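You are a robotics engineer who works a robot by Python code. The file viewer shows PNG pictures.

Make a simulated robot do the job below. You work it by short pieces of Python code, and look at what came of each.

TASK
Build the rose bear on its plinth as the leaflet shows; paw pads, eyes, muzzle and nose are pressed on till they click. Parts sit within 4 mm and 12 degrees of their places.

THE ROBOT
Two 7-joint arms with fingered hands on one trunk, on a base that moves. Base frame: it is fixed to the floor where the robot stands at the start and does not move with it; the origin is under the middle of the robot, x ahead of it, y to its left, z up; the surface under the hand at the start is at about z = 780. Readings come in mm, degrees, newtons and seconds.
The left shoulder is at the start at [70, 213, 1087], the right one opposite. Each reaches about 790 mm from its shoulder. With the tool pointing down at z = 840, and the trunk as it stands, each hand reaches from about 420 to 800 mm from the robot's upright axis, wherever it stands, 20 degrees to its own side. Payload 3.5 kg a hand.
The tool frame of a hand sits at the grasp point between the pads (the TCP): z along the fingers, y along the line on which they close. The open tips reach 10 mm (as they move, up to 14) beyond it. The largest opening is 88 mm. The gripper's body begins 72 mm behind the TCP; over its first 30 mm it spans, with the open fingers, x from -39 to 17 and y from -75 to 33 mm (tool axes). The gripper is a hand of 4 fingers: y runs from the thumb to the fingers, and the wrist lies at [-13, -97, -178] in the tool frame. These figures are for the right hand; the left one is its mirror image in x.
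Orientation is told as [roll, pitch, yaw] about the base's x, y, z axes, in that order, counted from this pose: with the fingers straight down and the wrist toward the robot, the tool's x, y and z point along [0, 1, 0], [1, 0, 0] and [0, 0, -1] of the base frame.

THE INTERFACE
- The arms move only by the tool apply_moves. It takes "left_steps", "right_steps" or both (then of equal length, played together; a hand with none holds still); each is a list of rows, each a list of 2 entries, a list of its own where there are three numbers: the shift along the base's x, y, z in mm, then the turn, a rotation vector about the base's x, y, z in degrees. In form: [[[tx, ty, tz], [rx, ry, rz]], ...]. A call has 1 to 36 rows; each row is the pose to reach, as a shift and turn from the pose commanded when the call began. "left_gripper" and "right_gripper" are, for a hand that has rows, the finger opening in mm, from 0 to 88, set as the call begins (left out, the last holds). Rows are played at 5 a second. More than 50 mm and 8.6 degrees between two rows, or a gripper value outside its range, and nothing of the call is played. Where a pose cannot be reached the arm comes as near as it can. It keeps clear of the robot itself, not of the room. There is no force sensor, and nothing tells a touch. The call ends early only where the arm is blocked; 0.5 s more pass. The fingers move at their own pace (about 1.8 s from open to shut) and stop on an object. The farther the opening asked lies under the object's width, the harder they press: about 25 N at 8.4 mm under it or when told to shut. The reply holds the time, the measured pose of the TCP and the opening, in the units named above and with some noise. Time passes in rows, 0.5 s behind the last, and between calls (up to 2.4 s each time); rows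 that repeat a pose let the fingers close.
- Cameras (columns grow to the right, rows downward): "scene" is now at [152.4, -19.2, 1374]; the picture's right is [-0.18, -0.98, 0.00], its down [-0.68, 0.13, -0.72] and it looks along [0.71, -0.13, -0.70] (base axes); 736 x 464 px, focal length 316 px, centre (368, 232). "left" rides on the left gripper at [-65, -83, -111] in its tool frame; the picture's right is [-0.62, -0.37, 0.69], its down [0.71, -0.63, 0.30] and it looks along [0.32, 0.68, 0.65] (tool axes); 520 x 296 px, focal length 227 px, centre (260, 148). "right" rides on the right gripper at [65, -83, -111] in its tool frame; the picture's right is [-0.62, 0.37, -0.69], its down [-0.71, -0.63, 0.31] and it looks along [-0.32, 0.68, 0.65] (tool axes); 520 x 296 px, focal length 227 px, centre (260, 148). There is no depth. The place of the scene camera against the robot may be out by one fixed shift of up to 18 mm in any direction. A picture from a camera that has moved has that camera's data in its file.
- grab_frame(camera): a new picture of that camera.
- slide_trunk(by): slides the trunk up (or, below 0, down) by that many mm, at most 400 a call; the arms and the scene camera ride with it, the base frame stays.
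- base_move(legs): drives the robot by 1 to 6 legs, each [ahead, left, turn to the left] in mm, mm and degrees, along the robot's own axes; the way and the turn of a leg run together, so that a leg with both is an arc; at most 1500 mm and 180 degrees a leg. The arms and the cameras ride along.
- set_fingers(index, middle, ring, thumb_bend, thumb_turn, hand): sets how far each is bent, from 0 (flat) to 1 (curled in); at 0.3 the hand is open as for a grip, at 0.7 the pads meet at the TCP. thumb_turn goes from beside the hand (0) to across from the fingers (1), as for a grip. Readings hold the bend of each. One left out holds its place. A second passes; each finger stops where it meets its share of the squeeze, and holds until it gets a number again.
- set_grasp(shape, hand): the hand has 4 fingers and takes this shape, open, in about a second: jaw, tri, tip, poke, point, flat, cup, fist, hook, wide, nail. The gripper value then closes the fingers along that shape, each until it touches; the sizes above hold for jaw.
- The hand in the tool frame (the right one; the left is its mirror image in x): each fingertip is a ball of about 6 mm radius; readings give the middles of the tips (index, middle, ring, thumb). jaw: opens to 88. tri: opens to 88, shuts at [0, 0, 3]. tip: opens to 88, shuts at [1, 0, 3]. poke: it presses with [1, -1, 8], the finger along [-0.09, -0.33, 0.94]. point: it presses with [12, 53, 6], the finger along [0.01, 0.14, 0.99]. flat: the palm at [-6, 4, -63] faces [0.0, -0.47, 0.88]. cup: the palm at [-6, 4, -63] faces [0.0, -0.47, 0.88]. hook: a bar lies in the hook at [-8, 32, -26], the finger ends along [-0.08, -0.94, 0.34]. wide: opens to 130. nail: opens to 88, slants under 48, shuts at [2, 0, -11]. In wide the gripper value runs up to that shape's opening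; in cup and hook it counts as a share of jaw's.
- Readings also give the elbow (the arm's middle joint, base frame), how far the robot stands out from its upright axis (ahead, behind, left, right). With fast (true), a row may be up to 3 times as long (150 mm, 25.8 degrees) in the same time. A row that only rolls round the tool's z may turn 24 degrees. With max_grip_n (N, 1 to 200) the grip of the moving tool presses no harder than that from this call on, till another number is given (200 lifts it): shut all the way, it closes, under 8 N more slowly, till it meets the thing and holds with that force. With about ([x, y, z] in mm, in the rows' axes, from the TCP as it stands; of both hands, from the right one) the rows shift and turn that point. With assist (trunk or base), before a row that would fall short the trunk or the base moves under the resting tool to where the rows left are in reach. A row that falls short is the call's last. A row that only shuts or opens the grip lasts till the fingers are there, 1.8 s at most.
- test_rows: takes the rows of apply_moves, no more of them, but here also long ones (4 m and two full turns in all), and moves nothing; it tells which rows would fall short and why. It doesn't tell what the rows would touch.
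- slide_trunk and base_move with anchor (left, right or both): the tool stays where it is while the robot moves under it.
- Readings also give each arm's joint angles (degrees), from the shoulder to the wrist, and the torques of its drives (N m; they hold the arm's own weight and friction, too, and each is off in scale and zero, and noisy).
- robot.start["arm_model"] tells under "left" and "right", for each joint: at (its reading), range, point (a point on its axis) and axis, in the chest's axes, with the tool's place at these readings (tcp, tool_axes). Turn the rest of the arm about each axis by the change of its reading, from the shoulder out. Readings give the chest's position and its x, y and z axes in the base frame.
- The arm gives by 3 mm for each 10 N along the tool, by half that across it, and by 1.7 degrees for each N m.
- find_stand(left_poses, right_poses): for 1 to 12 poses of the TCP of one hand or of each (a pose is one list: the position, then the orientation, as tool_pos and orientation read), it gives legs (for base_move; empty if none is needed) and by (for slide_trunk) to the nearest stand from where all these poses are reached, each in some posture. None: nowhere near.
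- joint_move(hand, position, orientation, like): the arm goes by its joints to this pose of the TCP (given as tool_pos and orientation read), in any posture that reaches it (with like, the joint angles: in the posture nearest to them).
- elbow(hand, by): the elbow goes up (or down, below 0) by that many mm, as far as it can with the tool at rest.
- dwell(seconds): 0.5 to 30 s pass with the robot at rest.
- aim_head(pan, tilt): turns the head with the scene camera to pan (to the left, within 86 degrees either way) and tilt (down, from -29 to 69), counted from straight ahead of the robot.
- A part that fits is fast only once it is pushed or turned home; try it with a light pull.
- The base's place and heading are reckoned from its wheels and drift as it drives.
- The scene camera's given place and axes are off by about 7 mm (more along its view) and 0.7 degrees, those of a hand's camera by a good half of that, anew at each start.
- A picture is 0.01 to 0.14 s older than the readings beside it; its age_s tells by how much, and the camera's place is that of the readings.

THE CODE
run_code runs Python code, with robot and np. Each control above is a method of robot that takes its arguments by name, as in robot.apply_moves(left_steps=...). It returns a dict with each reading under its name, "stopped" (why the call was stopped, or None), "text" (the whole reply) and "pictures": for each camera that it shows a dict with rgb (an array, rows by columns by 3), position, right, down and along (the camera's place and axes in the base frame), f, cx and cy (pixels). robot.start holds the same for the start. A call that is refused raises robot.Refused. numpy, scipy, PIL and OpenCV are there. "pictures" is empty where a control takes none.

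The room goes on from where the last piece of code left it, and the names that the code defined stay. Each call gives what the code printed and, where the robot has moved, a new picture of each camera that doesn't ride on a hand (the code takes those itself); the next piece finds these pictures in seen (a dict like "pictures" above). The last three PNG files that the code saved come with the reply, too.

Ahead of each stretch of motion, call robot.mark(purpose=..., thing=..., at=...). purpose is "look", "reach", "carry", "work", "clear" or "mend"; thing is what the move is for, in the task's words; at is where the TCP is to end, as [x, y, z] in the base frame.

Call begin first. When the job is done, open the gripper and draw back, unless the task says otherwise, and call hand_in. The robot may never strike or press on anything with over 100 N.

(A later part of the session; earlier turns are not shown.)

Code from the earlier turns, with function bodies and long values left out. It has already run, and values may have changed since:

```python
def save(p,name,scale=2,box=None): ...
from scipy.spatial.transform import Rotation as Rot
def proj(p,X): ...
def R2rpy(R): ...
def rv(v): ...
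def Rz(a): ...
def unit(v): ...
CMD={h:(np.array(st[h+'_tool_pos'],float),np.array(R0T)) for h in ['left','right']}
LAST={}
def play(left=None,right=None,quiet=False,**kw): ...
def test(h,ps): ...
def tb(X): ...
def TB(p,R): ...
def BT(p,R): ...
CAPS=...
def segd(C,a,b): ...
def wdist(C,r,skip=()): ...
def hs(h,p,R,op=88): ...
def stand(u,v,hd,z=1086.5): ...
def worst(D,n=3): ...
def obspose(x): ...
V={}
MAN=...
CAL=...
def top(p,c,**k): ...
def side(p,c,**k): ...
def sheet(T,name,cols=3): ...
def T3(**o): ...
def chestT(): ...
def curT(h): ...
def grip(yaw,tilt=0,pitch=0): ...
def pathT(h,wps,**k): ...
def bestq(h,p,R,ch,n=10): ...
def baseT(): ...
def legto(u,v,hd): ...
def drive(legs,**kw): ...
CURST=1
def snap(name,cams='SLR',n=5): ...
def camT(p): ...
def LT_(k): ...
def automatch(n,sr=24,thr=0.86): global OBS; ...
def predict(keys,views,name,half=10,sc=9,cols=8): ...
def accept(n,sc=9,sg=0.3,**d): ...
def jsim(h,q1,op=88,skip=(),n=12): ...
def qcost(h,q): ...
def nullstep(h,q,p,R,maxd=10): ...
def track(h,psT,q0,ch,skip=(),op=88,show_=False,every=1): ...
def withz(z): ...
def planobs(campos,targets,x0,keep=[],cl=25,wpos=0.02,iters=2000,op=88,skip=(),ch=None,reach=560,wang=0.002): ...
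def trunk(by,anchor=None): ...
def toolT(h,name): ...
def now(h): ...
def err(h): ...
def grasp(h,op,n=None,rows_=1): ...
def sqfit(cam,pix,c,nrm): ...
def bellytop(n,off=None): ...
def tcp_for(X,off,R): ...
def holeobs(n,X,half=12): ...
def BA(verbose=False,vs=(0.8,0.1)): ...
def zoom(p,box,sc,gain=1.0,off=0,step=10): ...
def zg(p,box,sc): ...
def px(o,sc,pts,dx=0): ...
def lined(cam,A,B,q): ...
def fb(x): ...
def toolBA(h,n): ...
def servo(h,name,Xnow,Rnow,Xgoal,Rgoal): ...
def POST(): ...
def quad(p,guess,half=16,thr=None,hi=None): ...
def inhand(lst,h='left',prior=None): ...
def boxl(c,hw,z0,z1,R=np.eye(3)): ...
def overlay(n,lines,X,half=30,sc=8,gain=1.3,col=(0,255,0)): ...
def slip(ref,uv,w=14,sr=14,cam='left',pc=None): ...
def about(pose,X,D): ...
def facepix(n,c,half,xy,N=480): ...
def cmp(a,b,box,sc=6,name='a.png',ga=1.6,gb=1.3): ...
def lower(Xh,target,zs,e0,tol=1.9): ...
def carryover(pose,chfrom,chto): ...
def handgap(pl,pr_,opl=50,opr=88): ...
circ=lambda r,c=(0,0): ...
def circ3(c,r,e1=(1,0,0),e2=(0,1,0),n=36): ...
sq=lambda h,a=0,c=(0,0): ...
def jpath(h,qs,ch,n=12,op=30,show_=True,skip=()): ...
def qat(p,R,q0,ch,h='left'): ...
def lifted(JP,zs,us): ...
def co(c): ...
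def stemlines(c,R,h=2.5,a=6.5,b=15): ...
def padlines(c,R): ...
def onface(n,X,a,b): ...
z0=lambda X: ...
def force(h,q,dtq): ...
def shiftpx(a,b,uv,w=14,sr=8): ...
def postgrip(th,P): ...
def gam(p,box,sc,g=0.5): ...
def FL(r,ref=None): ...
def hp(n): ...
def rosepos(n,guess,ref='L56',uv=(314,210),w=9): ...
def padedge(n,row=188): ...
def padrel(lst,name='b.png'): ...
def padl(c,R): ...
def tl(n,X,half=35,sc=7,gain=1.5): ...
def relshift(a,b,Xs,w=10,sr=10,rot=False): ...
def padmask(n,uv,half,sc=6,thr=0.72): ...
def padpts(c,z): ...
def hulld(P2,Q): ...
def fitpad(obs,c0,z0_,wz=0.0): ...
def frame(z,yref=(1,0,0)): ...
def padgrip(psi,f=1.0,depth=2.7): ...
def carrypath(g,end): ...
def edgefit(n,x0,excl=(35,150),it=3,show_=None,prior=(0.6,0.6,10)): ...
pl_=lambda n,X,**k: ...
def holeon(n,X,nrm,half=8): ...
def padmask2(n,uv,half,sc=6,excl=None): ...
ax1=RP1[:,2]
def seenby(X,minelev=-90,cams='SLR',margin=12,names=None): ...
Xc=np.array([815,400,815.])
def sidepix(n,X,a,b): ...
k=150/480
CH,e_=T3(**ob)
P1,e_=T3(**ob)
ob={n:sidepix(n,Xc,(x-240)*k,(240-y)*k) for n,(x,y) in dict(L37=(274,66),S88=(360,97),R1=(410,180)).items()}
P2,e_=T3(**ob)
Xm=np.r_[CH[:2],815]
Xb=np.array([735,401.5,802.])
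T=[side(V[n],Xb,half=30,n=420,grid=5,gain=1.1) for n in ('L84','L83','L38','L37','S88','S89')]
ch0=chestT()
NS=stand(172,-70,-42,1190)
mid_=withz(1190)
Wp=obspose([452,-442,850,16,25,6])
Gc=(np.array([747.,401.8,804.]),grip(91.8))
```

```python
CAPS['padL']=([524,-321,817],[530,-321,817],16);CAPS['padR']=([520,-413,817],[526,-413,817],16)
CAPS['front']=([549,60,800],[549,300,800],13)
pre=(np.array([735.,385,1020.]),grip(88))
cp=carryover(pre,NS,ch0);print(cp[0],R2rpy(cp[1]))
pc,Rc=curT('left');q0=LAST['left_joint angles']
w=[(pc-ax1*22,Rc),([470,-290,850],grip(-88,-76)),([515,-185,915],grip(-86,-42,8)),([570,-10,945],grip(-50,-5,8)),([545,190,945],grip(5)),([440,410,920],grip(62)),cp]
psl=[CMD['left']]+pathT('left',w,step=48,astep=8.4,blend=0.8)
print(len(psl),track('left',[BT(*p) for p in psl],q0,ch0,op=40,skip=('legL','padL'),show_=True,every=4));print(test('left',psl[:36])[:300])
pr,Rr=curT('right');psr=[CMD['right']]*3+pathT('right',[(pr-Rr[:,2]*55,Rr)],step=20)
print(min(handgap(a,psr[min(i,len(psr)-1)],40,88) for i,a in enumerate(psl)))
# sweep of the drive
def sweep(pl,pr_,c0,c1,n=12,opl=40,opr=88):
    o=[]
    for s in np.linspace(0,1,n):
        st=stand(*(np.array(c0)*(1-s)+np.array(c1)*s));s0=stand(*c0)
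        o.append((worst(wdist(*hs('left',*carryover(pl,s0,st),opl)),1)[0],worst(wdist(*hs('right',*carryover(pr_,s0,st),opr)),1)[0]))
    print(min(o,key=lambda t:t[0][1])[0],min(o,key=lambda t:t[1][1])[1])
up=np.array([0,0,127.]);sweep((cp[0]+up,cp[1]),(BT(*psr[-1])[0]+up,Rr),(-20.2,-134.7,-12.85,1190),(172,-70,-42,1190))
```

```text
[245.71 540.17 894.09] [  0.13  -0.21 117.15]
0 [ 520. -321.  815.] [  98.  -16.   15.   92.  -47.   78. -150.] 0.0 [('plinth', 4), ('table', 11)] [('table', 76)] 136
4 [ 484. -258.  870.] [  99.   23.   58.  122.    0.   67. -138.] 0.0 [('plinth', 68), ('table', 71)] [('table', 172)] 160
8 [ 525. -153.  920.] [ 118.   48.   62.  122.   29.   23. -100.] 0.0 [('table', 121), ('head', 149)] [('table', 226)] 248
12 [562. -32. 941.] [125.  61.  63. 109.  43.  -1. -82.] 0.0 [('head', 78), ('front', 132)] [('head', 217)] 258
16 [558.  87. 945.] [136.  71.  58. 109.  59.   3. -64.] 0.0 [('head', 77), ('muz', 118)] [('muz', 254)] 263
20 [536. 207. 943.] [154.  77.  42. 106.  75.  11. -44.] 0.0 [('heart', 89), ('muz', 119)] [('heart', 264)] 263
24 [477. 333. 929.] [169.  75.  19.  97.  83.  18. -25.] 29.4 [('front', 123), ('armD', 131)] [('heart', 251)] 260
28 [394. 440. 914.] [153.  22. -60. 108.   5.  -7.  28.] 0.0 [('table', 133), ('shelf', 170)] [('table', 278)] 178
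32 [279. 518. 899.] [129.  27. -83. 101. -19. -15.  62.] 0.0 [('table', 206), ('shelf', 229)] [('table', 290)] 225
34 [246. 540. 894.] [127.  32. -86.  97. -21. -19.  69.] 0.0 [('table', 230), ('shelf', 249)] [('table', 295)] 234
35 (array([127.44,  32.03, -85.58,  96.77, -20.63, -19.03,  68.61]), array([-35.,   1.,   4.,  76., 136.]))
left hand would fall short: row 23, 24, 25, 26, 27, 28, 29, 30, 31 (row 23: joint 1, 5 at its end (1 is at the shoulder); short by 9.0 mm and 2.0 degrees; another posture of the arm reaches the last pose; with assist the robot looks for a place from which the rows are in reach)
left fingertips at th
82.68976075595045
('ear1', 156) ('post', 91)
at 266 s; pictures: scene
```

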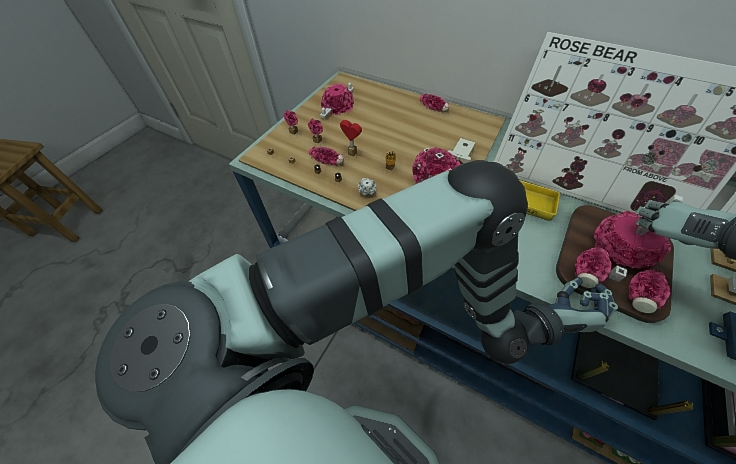

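```python
robot.mark(purpose='clear',thing='paw pad and post',at=tb(pc-ax1*28).round().tolist())
psl=[TB(pc-ax1*s,Rc) for s in (0.5,3,10,19,26,28)];psr=[TB(pr-Rr[:,2]*s,Rr) for s in (0,0,4,18,40,52)]
r=play(left=psl,right=psr,left_gripper=36,right_gripper=88,quiet=True)
snap('127','L',4)
r=trunk(127)
snap('128','SLR',5)
for n in ('S128','L128','R128'): automatch(n)
BA()
ch0=chestT();cp=carryover(pre,NS,ch0);q0=LAST['left_joint angles']
for nm,w in dict(A=[([520,-200,985],grip(-88,-55,5)),([575,-20,1010],grip(-55,-10,5)),([560,190,1015],grip(0)),([450,420,1020],grip(62)),cp],
  B=[([530,-200,985],grip(-88,-55,5)),([610,-20,1010],grip(-55,-10,5)),([600,210,1015],grip(0)),([480,440,1020],grip(62)),cp]).items():
    ps=pathT('left',w,step=48,astep=8.4,blend=1.0)
    print(nm,len(ps),track('left',[BT(*p) for p in ps],q0,ch0,op=40),test('left',ps)[:200],min(handgap(p,CMD['right'],40,88) for p in ps))
save(V['L127'],'a.png',2);save(V['L128'],'b.png',2)
```

```text
left pos [ 445.9 -376.9  942.7] rpy [90.0, -0.2, -99.7] err [0.29 0.76 1.34] [-0.24  0.05 -0.  ] open 34.5 
  q [102.5, -21.2, 14.3, 98.4, -41.2, 85.2, -140.6] elb [317.4, -149.1, 1217.7] tq [12.76, 2.28, 1.41, -1.02, -0.66, 0.44, 0.04]
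right pos [ 556.9 -449.1 1047.3] rpy [-47.8, -0.1, 87.9] err [ 0.37 -0.41 -3.22] [0.03 0.15 0.16] open 86.1 
  q [119.3, 8.3, -1.6, 64.1, -54.5, -18.0, -97.4] elb [189.7, -484.9, 1306.2] tq [15.01, -0.89, 1.26, -3.92, -0.75, 0.54, 0.04]
  t 272.9 chest [-35.9, -131.8, 1186.9] base [-41.5, -128.6, -20.0]
S128 182 177 shift px [ 0.13 -0.02]
L128 109 100 shift px [-0.16 -1.17]
R128 148 144 shift px [-0.58  0.75]
A 33 (array([  6.66, 131.15, 120.37,  91.86,  59.07,  -7.35,  27.01]), array([ -2.,   1., 103., 189., 135.])) left hand would fall short: row 29 (row 29: joint 1, 5 at its end (1 is at the shoulder); short by 29.0 mm and 279.0 degrees; another posture of the arm reaches the last pose; with assist the robot lo 94.44067556118942
B 33 (array([132.58,  32.35, -82.84,  97.15, -13.4 , -19.85,  64.81]), array([-20.,   1., 102., 188., 135.])) left hand would fall short: row 29 (row 29: joint 1, 5 at its end (1 is at the shoulder); short by 30.0 mm and 274.0 degrees; another posture of the arm reaches the last pose; with assist the robot lo 88.7851619298401
at 273 s; pictures: scene, a.png, b.png
```

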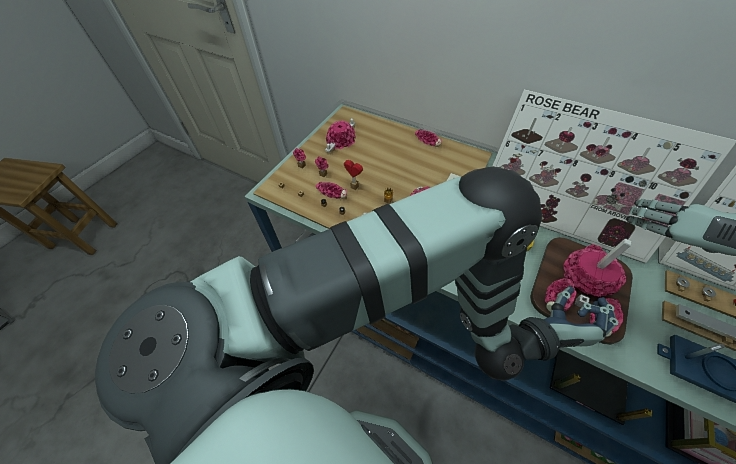

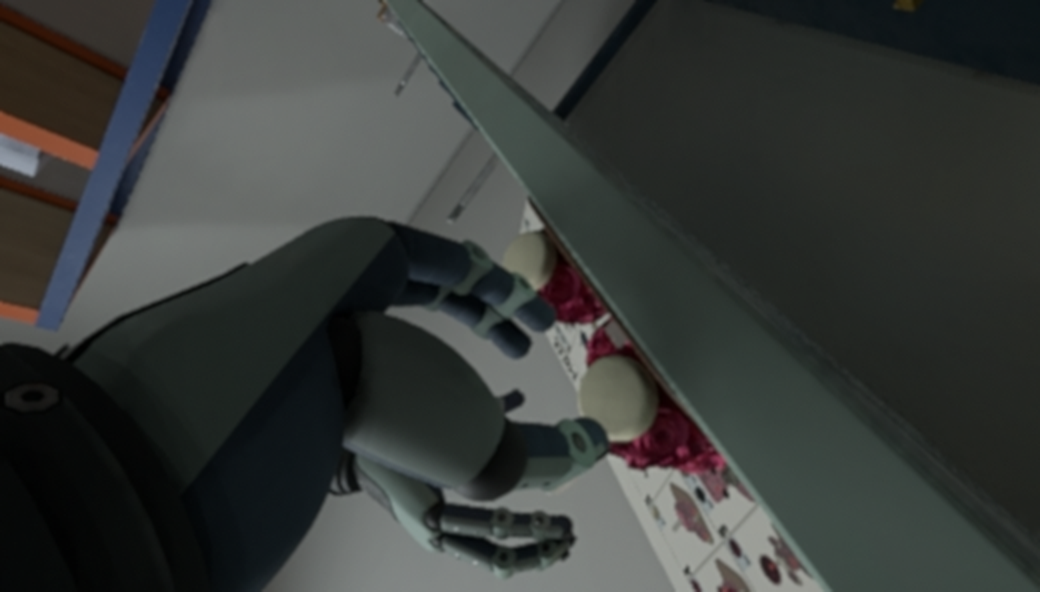

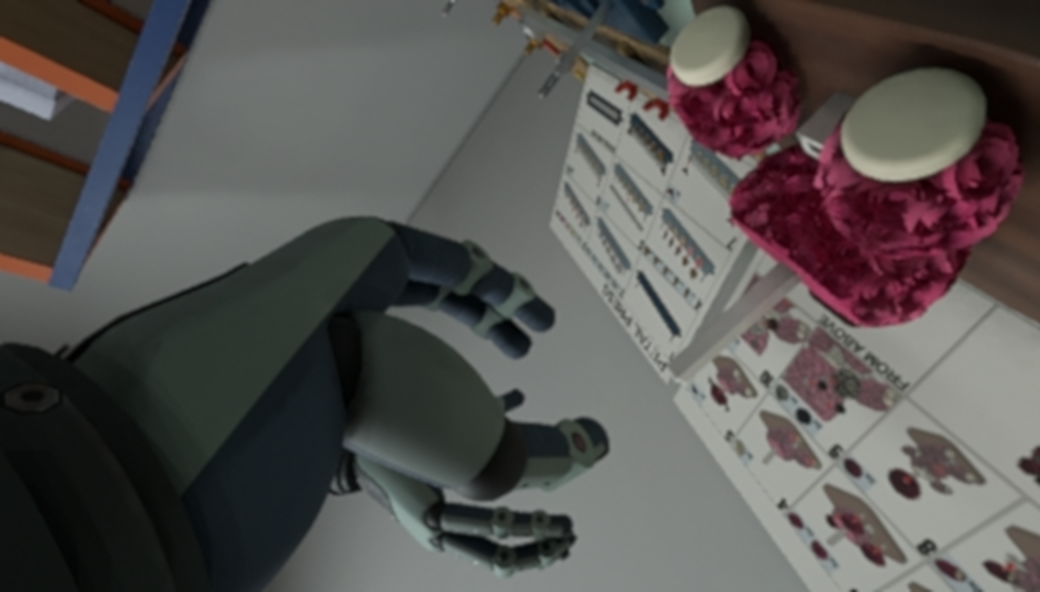

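```python
res=[]
for zend,yaw,pos in ((930,88,(735,385)),(915,88,(745,395)),(930,70,(740,380)),(950,60,(740,360))):
    pre=(np.array([*pos,zend],float),grip(yaw));cp=carryover(pre,NS,ch0)
    for nm,w in dict(A=[([520,-200,965],grip(-88,-55,5)),([585,-20,965],grip(-55,-10,5)),([580,200,955],grip(0)),([470,430,940],grip(0.55*(yaw+29))),cp],
      B=[([520,-200,965],grip(-88,-55,5)),([585,-20,965],grip(-50,-10,5)),([570,200,950],grip(15)),([460,420,935],grip(0.7*(yaw+29))),cp]).items():
        ps=pathT('left',w,step=48,astep=8.4,blend=1.0)
        print(zend,yaw,nm,len(ps),track('left',[BT(*p) for p in ps],q0,ch0,op=40),test('left',ps)[:130].split('\n')[0])
    sweep(cp,curT('right'),(-20.2,-134.7,-12.85,1187),(172,-70,-42,1187))
```

```text
930 88 A 33 (array([  3.54, 119.77, 118.14,  90.3 ,  54.07,   1.15,  32.5 ]), array([ -0.,   7.,  72., 187., 134.])) left hand would fall short: row 29, 30, 31, 32, 33 (row 29: joint 7 at its end (1 is at the shoulder); short by 20.0 mm and 176.0 
930 88 B 34 (array([121.27,  39.91, -70.92,  95.03, -10.66, -11.1 ,  71.04]), array([ -0.,   7.,  72., 187., 134.])) left hand would fall short: row 29 (row 29: joint 6 at its end (1 is at the shoulder); short by 29.0 mm and 243.0 degrees; another
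('ear1', 63) ('post', 86)
915 88 A 33 (array([  4.94, 115.32, 118.24,  84.44,  55.19,   2.09,  29.09]), array([ -0.,   7.,  72., 187., 134.])) left hand would fall short: row 29, 30, 31, 32, 33 (row 29: joint 7 at its end (1 is at the shoulder); short by 20.0 mm and 181.0 
915 88 B 34 (array([121.2 ,  43.89, -67.54,  90.17,  -7.05, -12.4 ,  69.99]), array([ -0.,   7.,  72., 187., 134.])) left hand would fall short: row 29 (row 29: joint 6 at its end (1 is at the shoulder); short by 29.0 mm and 242.0 degrees; another
('ear1', 51) ('post', 86)
930 70 A 31 (array([ 26.37, 121.04, 105.82,  95.89,  51.16,  13.04,  10.9 ]), array([ -0.,   7.,  72., 187., 134.])) left hand would fall short: row 29 (row 29: joint 7 at its end (1 is at the shoulder); short by 24.0 mm and 187.0 degrees; another
930 70 B 32 (array([ 27.72, 120.86, 105.51,  95.77,  51.95,  13.45,  10.39]), array([ -0.,   3.,  72., 187., 134.])) left hand would fall short: row 30, 31, 32 (row 30: joint 6, 7 at its end (1 is at the shoulder); short by 25.0 mm and 184.0 degre
('ear1', 63) ('post', 86)
950 60 A 30 (array([ 32.33, 125.86, 104.93, 102.45,  49.33,  15.29,   1.43]), array([ -0.,   7.,  72., 187., 134.])) left hand would fall short: row 30 (row 30: joint 6, 7 at its end (1 is at the shoulder); short by 9.0 mm and 191.0 degrees; anoth
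950 60 B 31 (array([ 42.52, 124.51, 103.05, 101.57,  55.82,  18.3 ,  -2.29]), array([ -0.,   6.,  72., 187., 134.])) left hand would fall short: row 31 (row 31: joint 6, 7 at its end (1 is at the shoulder); short by 10.0 mm and 191.0 degrees; anot
('ear1', 83) ('post', 86)
at 273 s; pictures: scene
```

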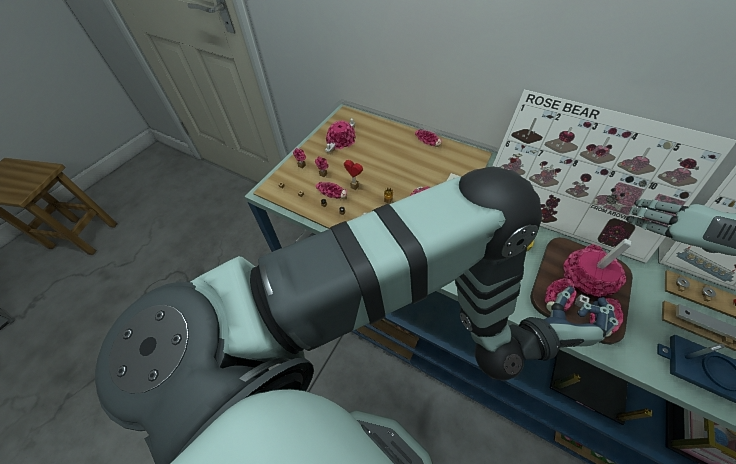

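```python
def rows(h,ps):
    p0,Rc_=CMD[h];out=[];prev=np.zeros(3)
    for p_,R_ in ps:
        v=Rot.from_matrix(R_@Rc_.T).as_rotvec(degrees=True);a=np.linalg.norm(v)
        if a>90:
            v2=v*(1-360/a)
            if np.linalg.norm(v2-prev)<np.linalg.norm(v-prev): v=v2
        prev=v;out.append([(p_-p0).round(3).tolist(),v.round(3).tolist()])
    return out
pre=(np.array([735.,385,930]),grip(88));cp=carryover(pre,NS,ch0)
for nm,w in dict(A=[([520,-200,965],grip(-88,-55,5)),([585,-20,965],grip(-55,-10,5)),([580,200,955],grip(0)),([470,430,940],grip(64)),cp],
      B=[([520,-200,965],grip(-88,-55,5)),([585,-20,965],grip(-50,-10,5)),([570,200,950],grip(15)),([460,420,935],grip(82)),cp]).items():
    ps=pathT('left',w,step=48,astep=8.3,blend=1.0)
    print(nm,len(ps),test('left',ps)[:200].split('\n')[0],np.linalg.norm(np.diff([r_[1] for r_ in rows('left',ps)],axis=0),axis=1).max())
```

```text
A 33 every row is in reach 11.424792952172037
B 34 every row is in reach 10.109145018249567
at 273 s; pictures: scene
```

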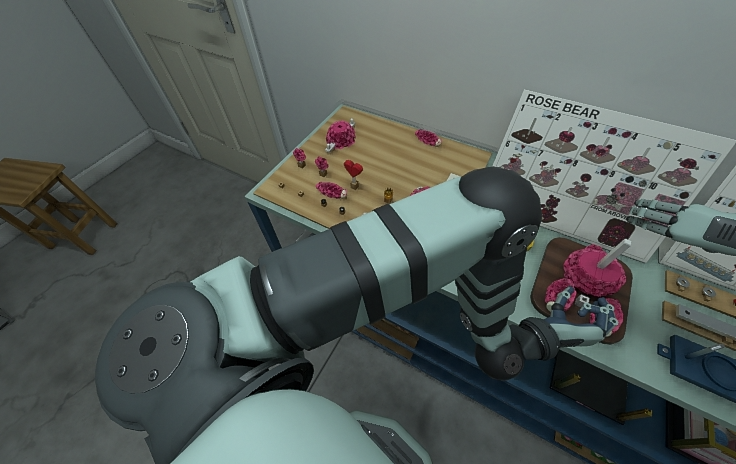

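```python
robot.mark(purpose='reach',thing='chest',at=tb([747,402,804]).round().tolist())
try: r=play(left=ps,left_gripper=36)
except robot.Refused as e_:
    print('refused',e_);r=play(left=ps[:17],quiet=True,left_gripper=36);r=play(left=ps[17:])
snap('129','S',5);automatch('S129')
if not r.get('stopped') and np.linalg.norm(np.array(r['left_tool_pos'])-CMD['left'][0])<8:
    leg=legto(172,-70,-42);print(leg);r=drive([leg])
    snap('130','SLR',5)
    for n in ('S130','R130','L130'): automatch(n,sr=40)
    BA();print(CAL['stand'][CURST],baseT(),curT('left')[0],curT('right')[0])
    save(V['L130'],'a.png',2);save(V['R130'],'b.png',2)
```

```text
left pos [308.  506.2 928.5] rpy [0.0, -0.4, 110.1] err [-0.69 -0.86  1.32] [ 0.24 -0.07  0.06] open 34.5 
  q [160.4, 51.9, -61.5, 94.6, 33.9, -6.4, 45.2] elb [247.7, 255.6, 1338.5] tq [3.65, -14.62, -0.53, -3.38, 0.7, 0.38, 0.1]
  t 280.8 chest [-36.5, -129.3, 1186.8] base [-41.5, -128.6, -20.0]
S129 198 194 shift px [ 0.1  -0.17]
[143.8, 144.6, -29.16]
left pos [768.1 299.5 929.8] rpy [0.0, -0.2, 81.7] err [-1.05  0.2   0.37] [-0.06  0.06  0.32] open 34.5 
  q [160.5, 51.8, -61.6, 94.6, 33.8, -6.4, 45.2] elb [591.5, 110.8, 1336.5] tq [3.61, -14.77, -0.72, -3.3, 0.58, 0.36, 0.11]
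right pos [ 532.1 -655.5 1049.9] rpy [-47.8, 0.0, 59.3] err [-0.34  0.2  -1.87] [0.07 0.22 0.1 ] open 86.1 
  q [119.0, 8.4, -1.5, 63.7, -54.6, -18.2, -97.3] elb [190.9, -513.9, 1303.1] tq [14.86, -0.48, 0.95, -3.97, -0.75, 0.63, -0.03]
  t 283.3 chest [161.6, -92.6, 1188.6] base [160.2, -89.3, -48.4]
[696.0, 265.0, 759.0, 331.0]
S130 215 215 shift px [-0.84 -0.15]
R130 198 196 shift px [ 0.78 -0.93]
L130 few 0
[ 0.3  -1.73 -0.26] (array([ 170.75,  -69.39, 1188.61]), np.float64(-41.841943537628374)) [730.5  387.36 929.43] [ 605.74 -588.6  1051.77]
at 283 s; pictures: scene, a.png, b.png
```

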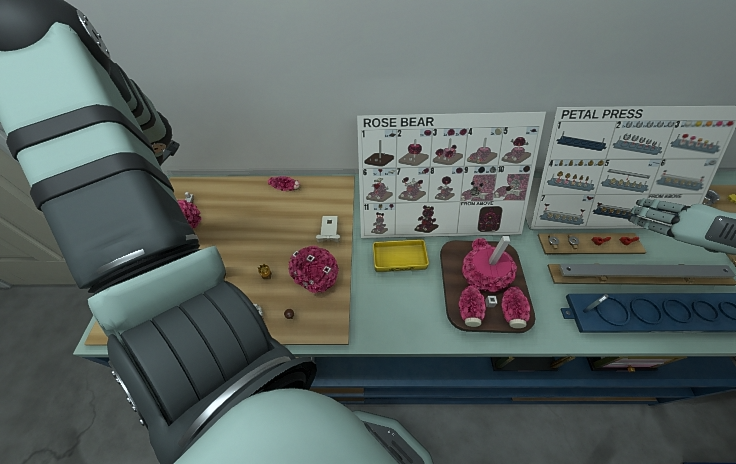

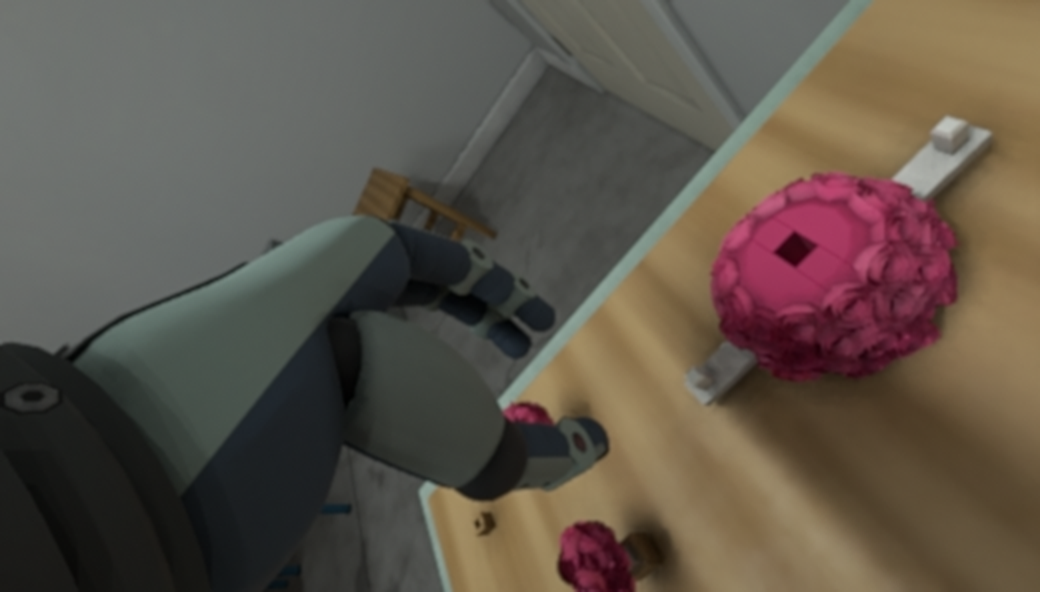

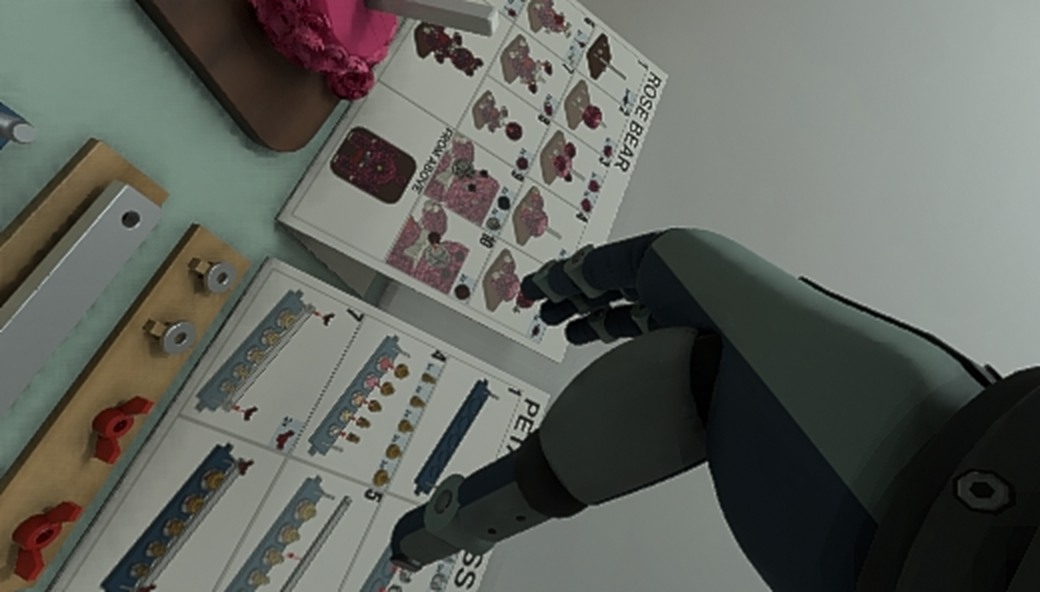

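```python
yawc=1.8;Rcz=Rz(yawc);C0c=np.array([815.3,403.7,0])
def rect(c,hx,hy,z0_,z1_,R=np.eye(3)):
    q=np.array([[1,1],[1,-1],[-1,-1],[-1,1]])*[hx,hy];L=[]
    for i in range(4):
        a,b=q[i],q[(i+1)%4];L+=[([*a,z0_],[*b,z0_]),([*a,z1_],[*b,z1_]),([*a,z0_],[*a,z1_])]
    return [(np.asarray(c)+R@a,np.asarray(c)+R@b) for a,b in L]
def chestlines(c,R,zb=0):
    L=rect(c,6.3,6.3,841+zb,841+zb,R)
    for s in (-1,1): L+=rect(c+R@[s*67,0,0],16,8,796.5+zb,804+zb,R)+rect(c+R@[s*75.3,0,0],4,4,804+zb,821+zb,R)
    return L
L=chestlines(C0c,Rcz)
T=[overlay('L130',L,X,half=25,sc=10,gain=1.3) for X in (C0c+[-72,-2,805],C0c+[0,0,841],C0c+[72,2,805])]
PO=np.array([652,-371.5,0.]);Rq=Rz(-3.5)
T+=[overlay(n,boxl(PO,5.85,860,951,Rq),PO+[0,0,940],half=20,sc=12.5,gain=1.3) for n in ('S130','R130','L128','R128','S129')]
SO=PO+Rq@[-70,0,0]
T+=[overlay('S130',boxl(SO,9.5,797.5,819,Rq),SO+[0,0,815],half=20,sc=12.5,gain=1.3)]
sheet(T,'a.png',3)
```

```text
at 283 s; pictures: a.png
```

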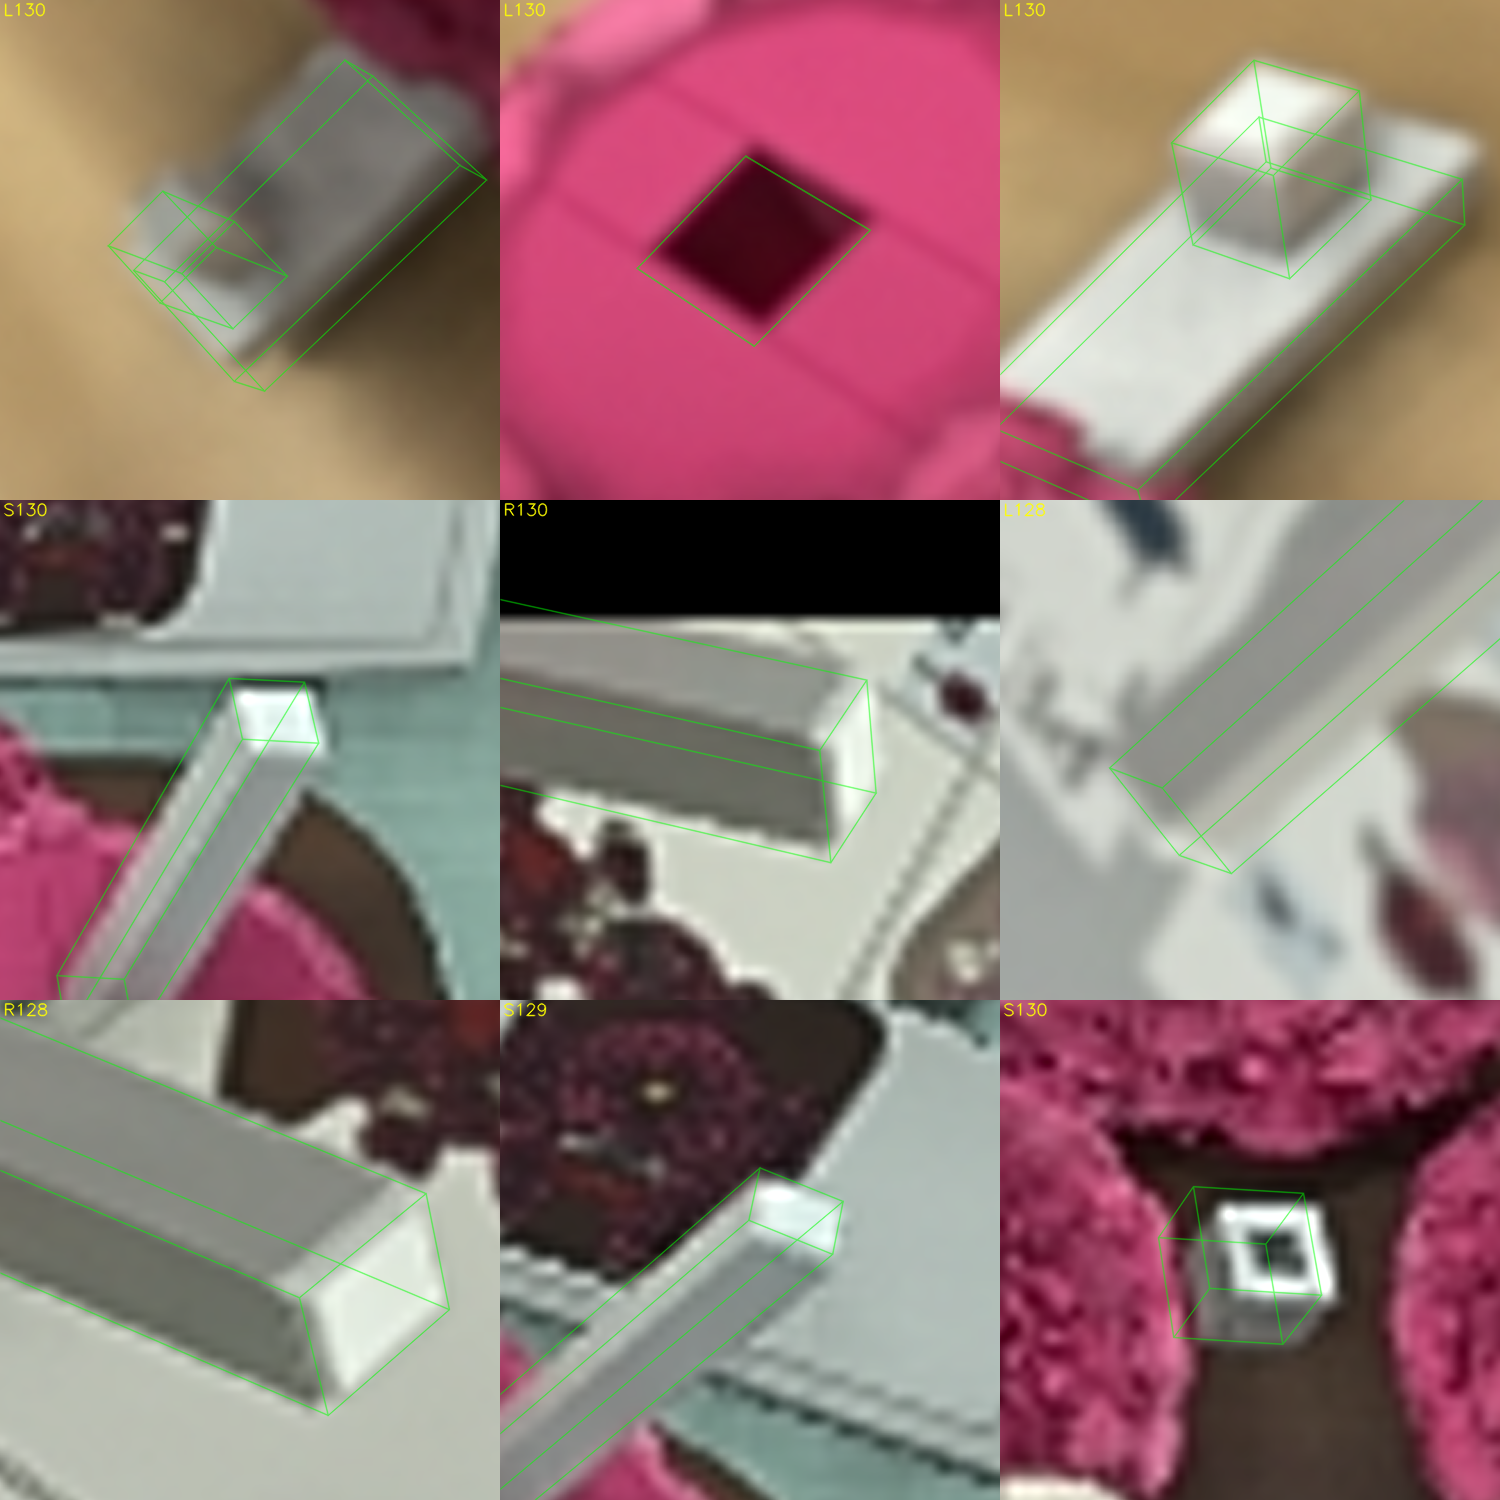

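```python
Xt=PO+[0,0,951]
MAN['post2']={n:(*(proj(camT(V[n]),Xt)+d),0.4) for n,d in dict(S130=(0.55,0.8),R130=(-0.7,-0.6),L128=(-0.4,-0.8),R128=(0,0),S129=(-0.1,0.4)).items()}
BA();print(LT_('post2'))
POST=lambda: LT_('post2')
CAPS['post']=([651.5,-372,800],[651.5,-372,947],9)
ch=chestT();Rg=grip(91.8);Gc=np.array([748.3,402.5,803.6])
psl=pathT('left',[(Gc+[-2,0,70],Rg),(Gc+[0,0,32],Rg)],step=35,blend=0.5)
psr=pathT('right',[([585,-510,975],rv(Rot.from_matrix(Wp[1]@curT('right')[1].T).as_rotvec(degrees=True)*0.6)@curT('right')[1]),Wp],step=40,astep=7,blend=1)
print(track('right',[BT(*p) for p in psr],LAST['right_joint angles'],ch,show_=True,every=3),test('right',psr)[:200],test('left',psl+[TB(Gc,Rg)])[:200])
C,rr=hs('right',*Wp,88);print('to chest sweep',(segd(C,[651,-372,870],[651,-372,1000])-52-rr).min(),(segd(C,[651,-450,870],[651,-450,1000])-14-rr).min())
```

```text
[ 651.12 -371.9   950.83]
0 [ 604. -583. 1046.] [ 117.   15.   10.   66.  -46.  -23. -104.] 0.0 [('bluepost', 169), ('post', 177)] [('bluepost', 272)] 201
3 [ 596. -552. 1016.] [ 100.   35.   48.   74.  -24.  -31. -120.] 0.0 [('bluepost', 114), ('post', 148)] [('bluepost', 220)] 238
6 [ 588. -521.  985.] [  81.   39.   65.   74.  -30.  -32. -117.] 0.0 [('bluepost', 73), ('post', 125)] [('bluepost', 167)] 241
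9 [ 588. -494.  947.] [  59.   34.   84.   67.  -36.  -37. -111.] 0.0 [('bluepost', 60), ('blue', 88)] [('table', 115)] 216
12 [ 593. -472.  907.] [  40.   21.  105.   53.  -38.  -49. -106.] 0.0 [('legR', 32), ('table', 39)] [('table', 41)] 163
13 [ 593. -469.  902.] [  39.   19.  108.   50.  -39.  -51. -105.] 0.0 [('legR', 26), ('table', 31)] [('table', 33)] 155
(array([  38.78,   19.  ,  107.83,   49.99,  -38.59,  -50.92, -104.66]), array([ -0.,  38.,  26.,  33., 155.])) every row is in reach
right fingertips at the last pose, as now bent (base frame): [[544.0, -534.0, 948.0], [548.0, -547.0, 947.0], [548.0, -561.0, 946.0], [522.0, -534.0, 851.0]] every row is in reach
left fingertips at the last pose, as now bent (base frame): [[797.0, 336.0, 799.0], [783.0, 337.0, 799.0], [766.0, 308.0, 849.0], [786.0, 288.0, 801.0]]
to chest sweep 43.44439398852498 26.624916031616188
at 283 s; pictures: scene
```

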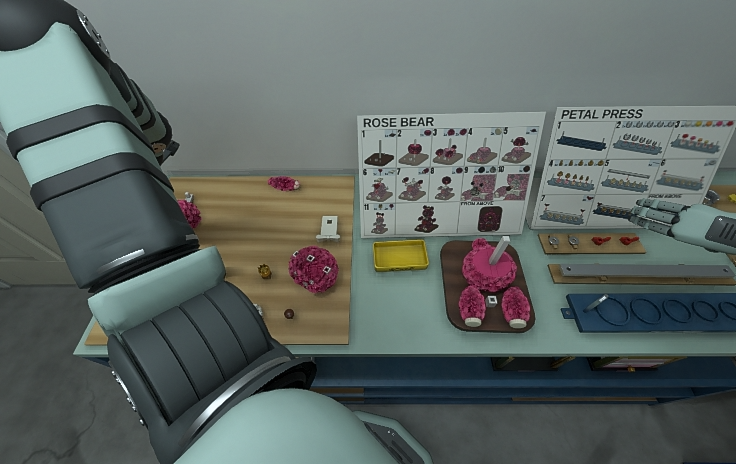

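```python
psl=pathT('left',[(Gc+[-2,0,70],Rg),(Gc+[0,0,32],Rg)],n=10,blend=0.5)
robot.mark(purpose='reach',thing='chest',at=tb(Gc).round().tolist())
r=play(left=psl,right=psr,left_gripper=34);e=err('left');err('right')
snap('131','SLR',5)
for n in ('S131','R131'): automatch(n)
BA()
C0c=np.array([816.2,404.6,0]);L=chestlines(C0c,Rcz)
T=[overlay('L131',L,X,half=30,sc=9,gain=1.3) for X in (C0c+[-72,-2,805],C0c+[0,0,841])]+[overlay('R131',boxl(z0(POST()),5.85,860,951,Rz(-1.5)),POST(),half=20,sc=13.5)]
sheet(T,'a.png',3);save(V['L131'],'b.png',2);save(V['R131'],'c.png',2)
```

```text
left pos [787.8 312.5 835.1] rpy [-0.1, -0.2, 85.6] err [-0.65  0.22 -0.5 ] [ 0.19 -0.12  0.43] open 32.9 
  q [136.2, 66.2, -42.8, 77.4, 32.9, -7.6, 50.2] elb [630.7, 117.8, 1248.8] tq [4.06, -11.87, -1.1, -3.19, 0.69, 0.32, 0.09]
right pos [ 532.8 -535.9  899.5] rpy [24.5, -76.8, -11.6] err [-1.17 -0.72 -2.74] [-0.06  0.29  0.44] open 86.1 
  q [43.6, 10.1, 89.0, 27.6, -69.2, -45.9, -75.3] elb [164.2, -453.1, 974.7] tq [11.64, -0.35, 2.37, 1.78, -1.17, 0.22, 0.04]
  t 287.1 chest [162.4, -92.8, 1188.2] base [160.2, -89.3, -48.4]
left at [747.26 402.59 835.83] err [-1.04  0.09  0.23] [ 0.12 -0.12  0.3 ]
right at [ 593.13 -469.8   900.35] err [-0.27 -1.12 -1.89] [-0.11  0.34  0.25]
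S131 216 215 shift px [ 0.36 -0.08]
R131 142 142 shift px [-0.53  0.27]
at 287 s; pictures: scene, a.png, b.png, c.png
```

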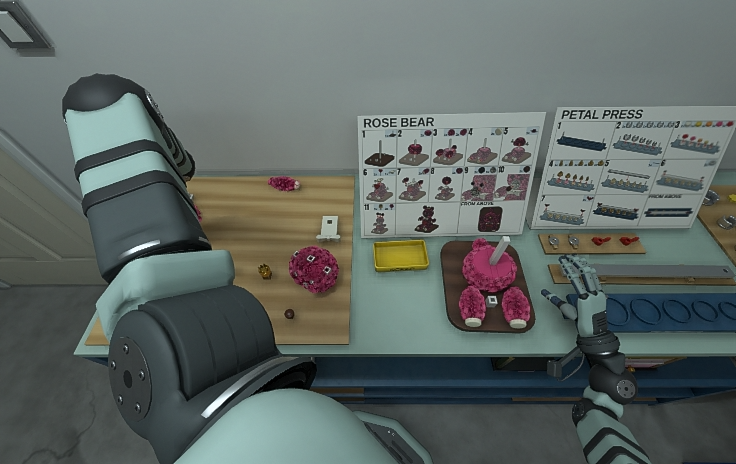

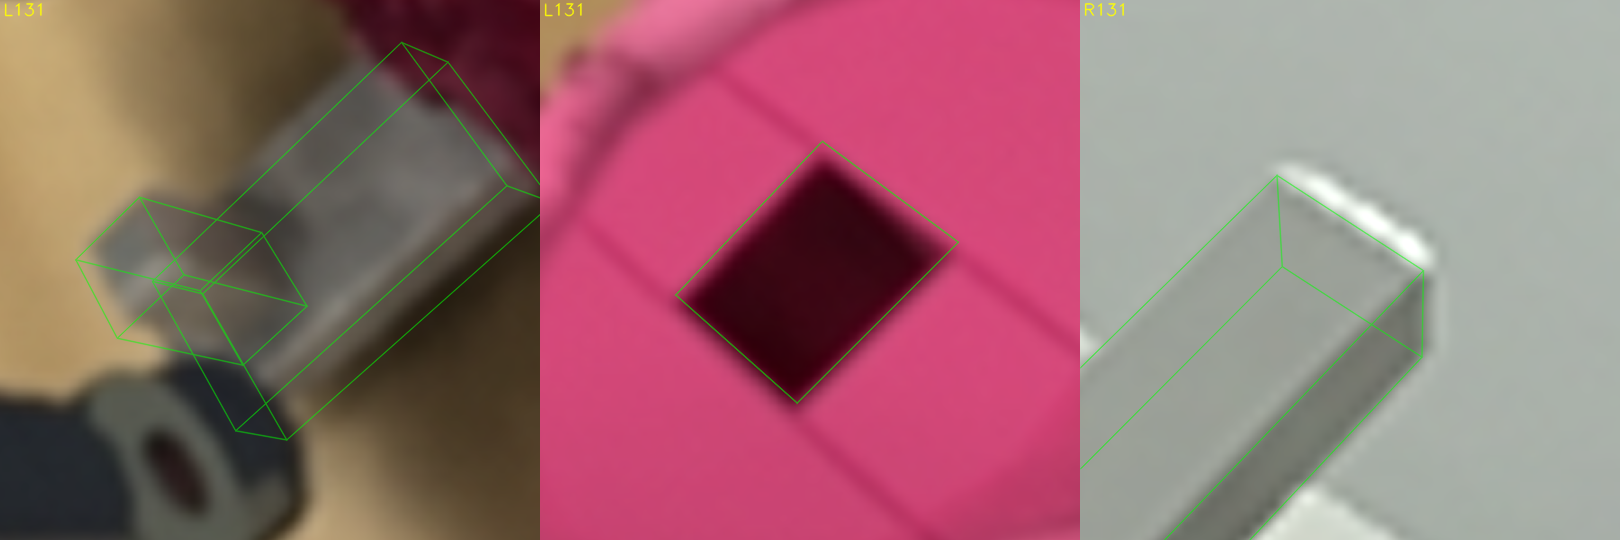

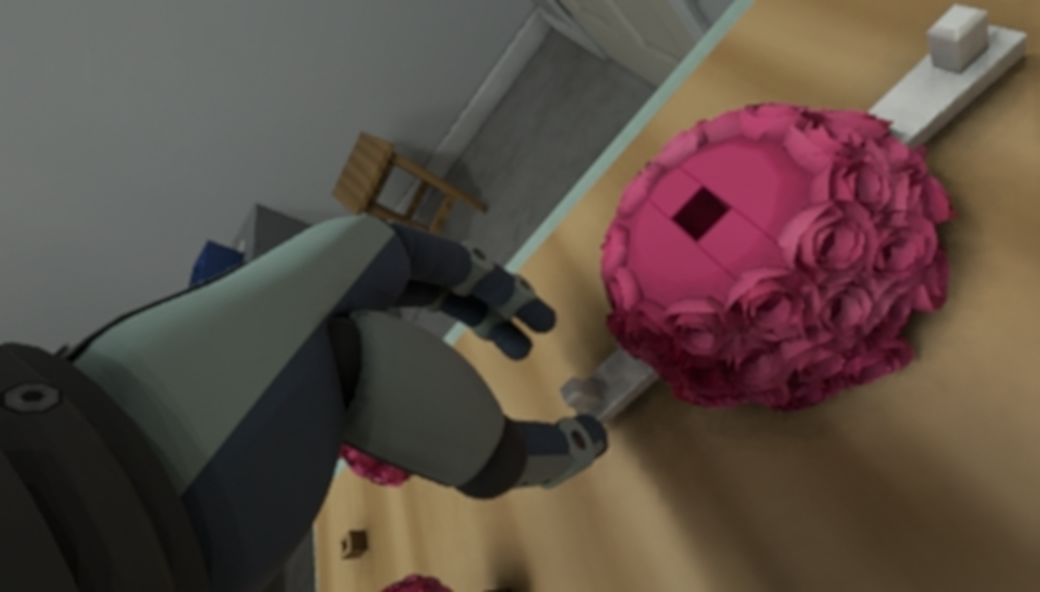

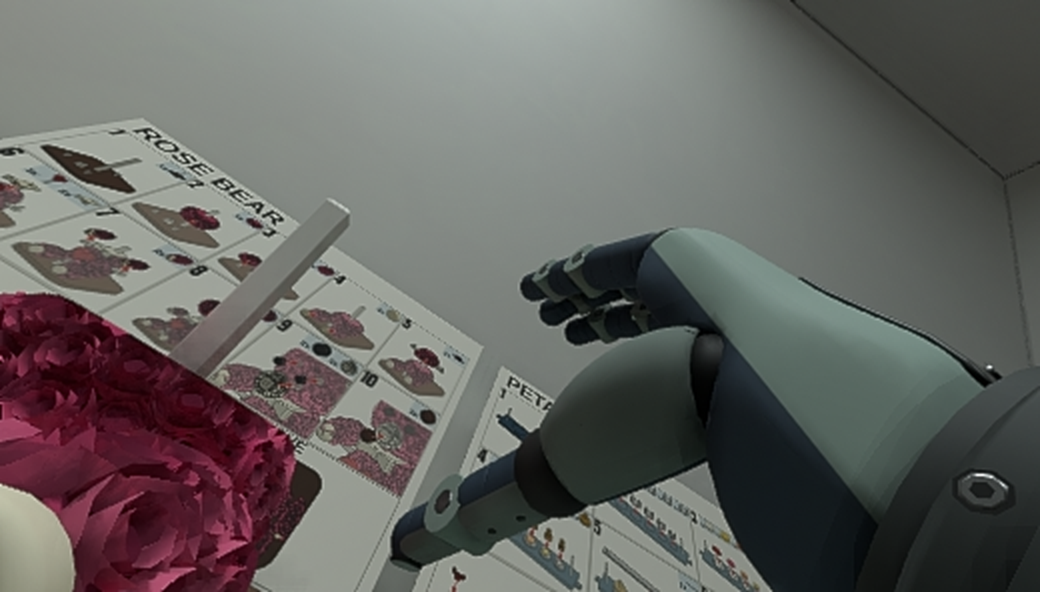

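```python
import inspect,time
snap('132','SLR',5)
from PIL import Image
Image.fromarray(np.clip(V['S132']['rgb'],0,255).astype(np.uint8)).resize((1472,928),Image.LANCZOS).save('s.png')
Image.fromarray(np.clip(V['L132']['rgb'],0,255).astype(np.uint8)).resize((1560,888),Image.LANCZOS).save('l.png')
Image.fromarray(np.clip(V['R132']['rgb'],0,255).astype(np.uint8)).resize((1560,888),Image.LANCZOS).save('r.png')
```

```text
at 287 s; pictures: s.png, l.png, r.png
```

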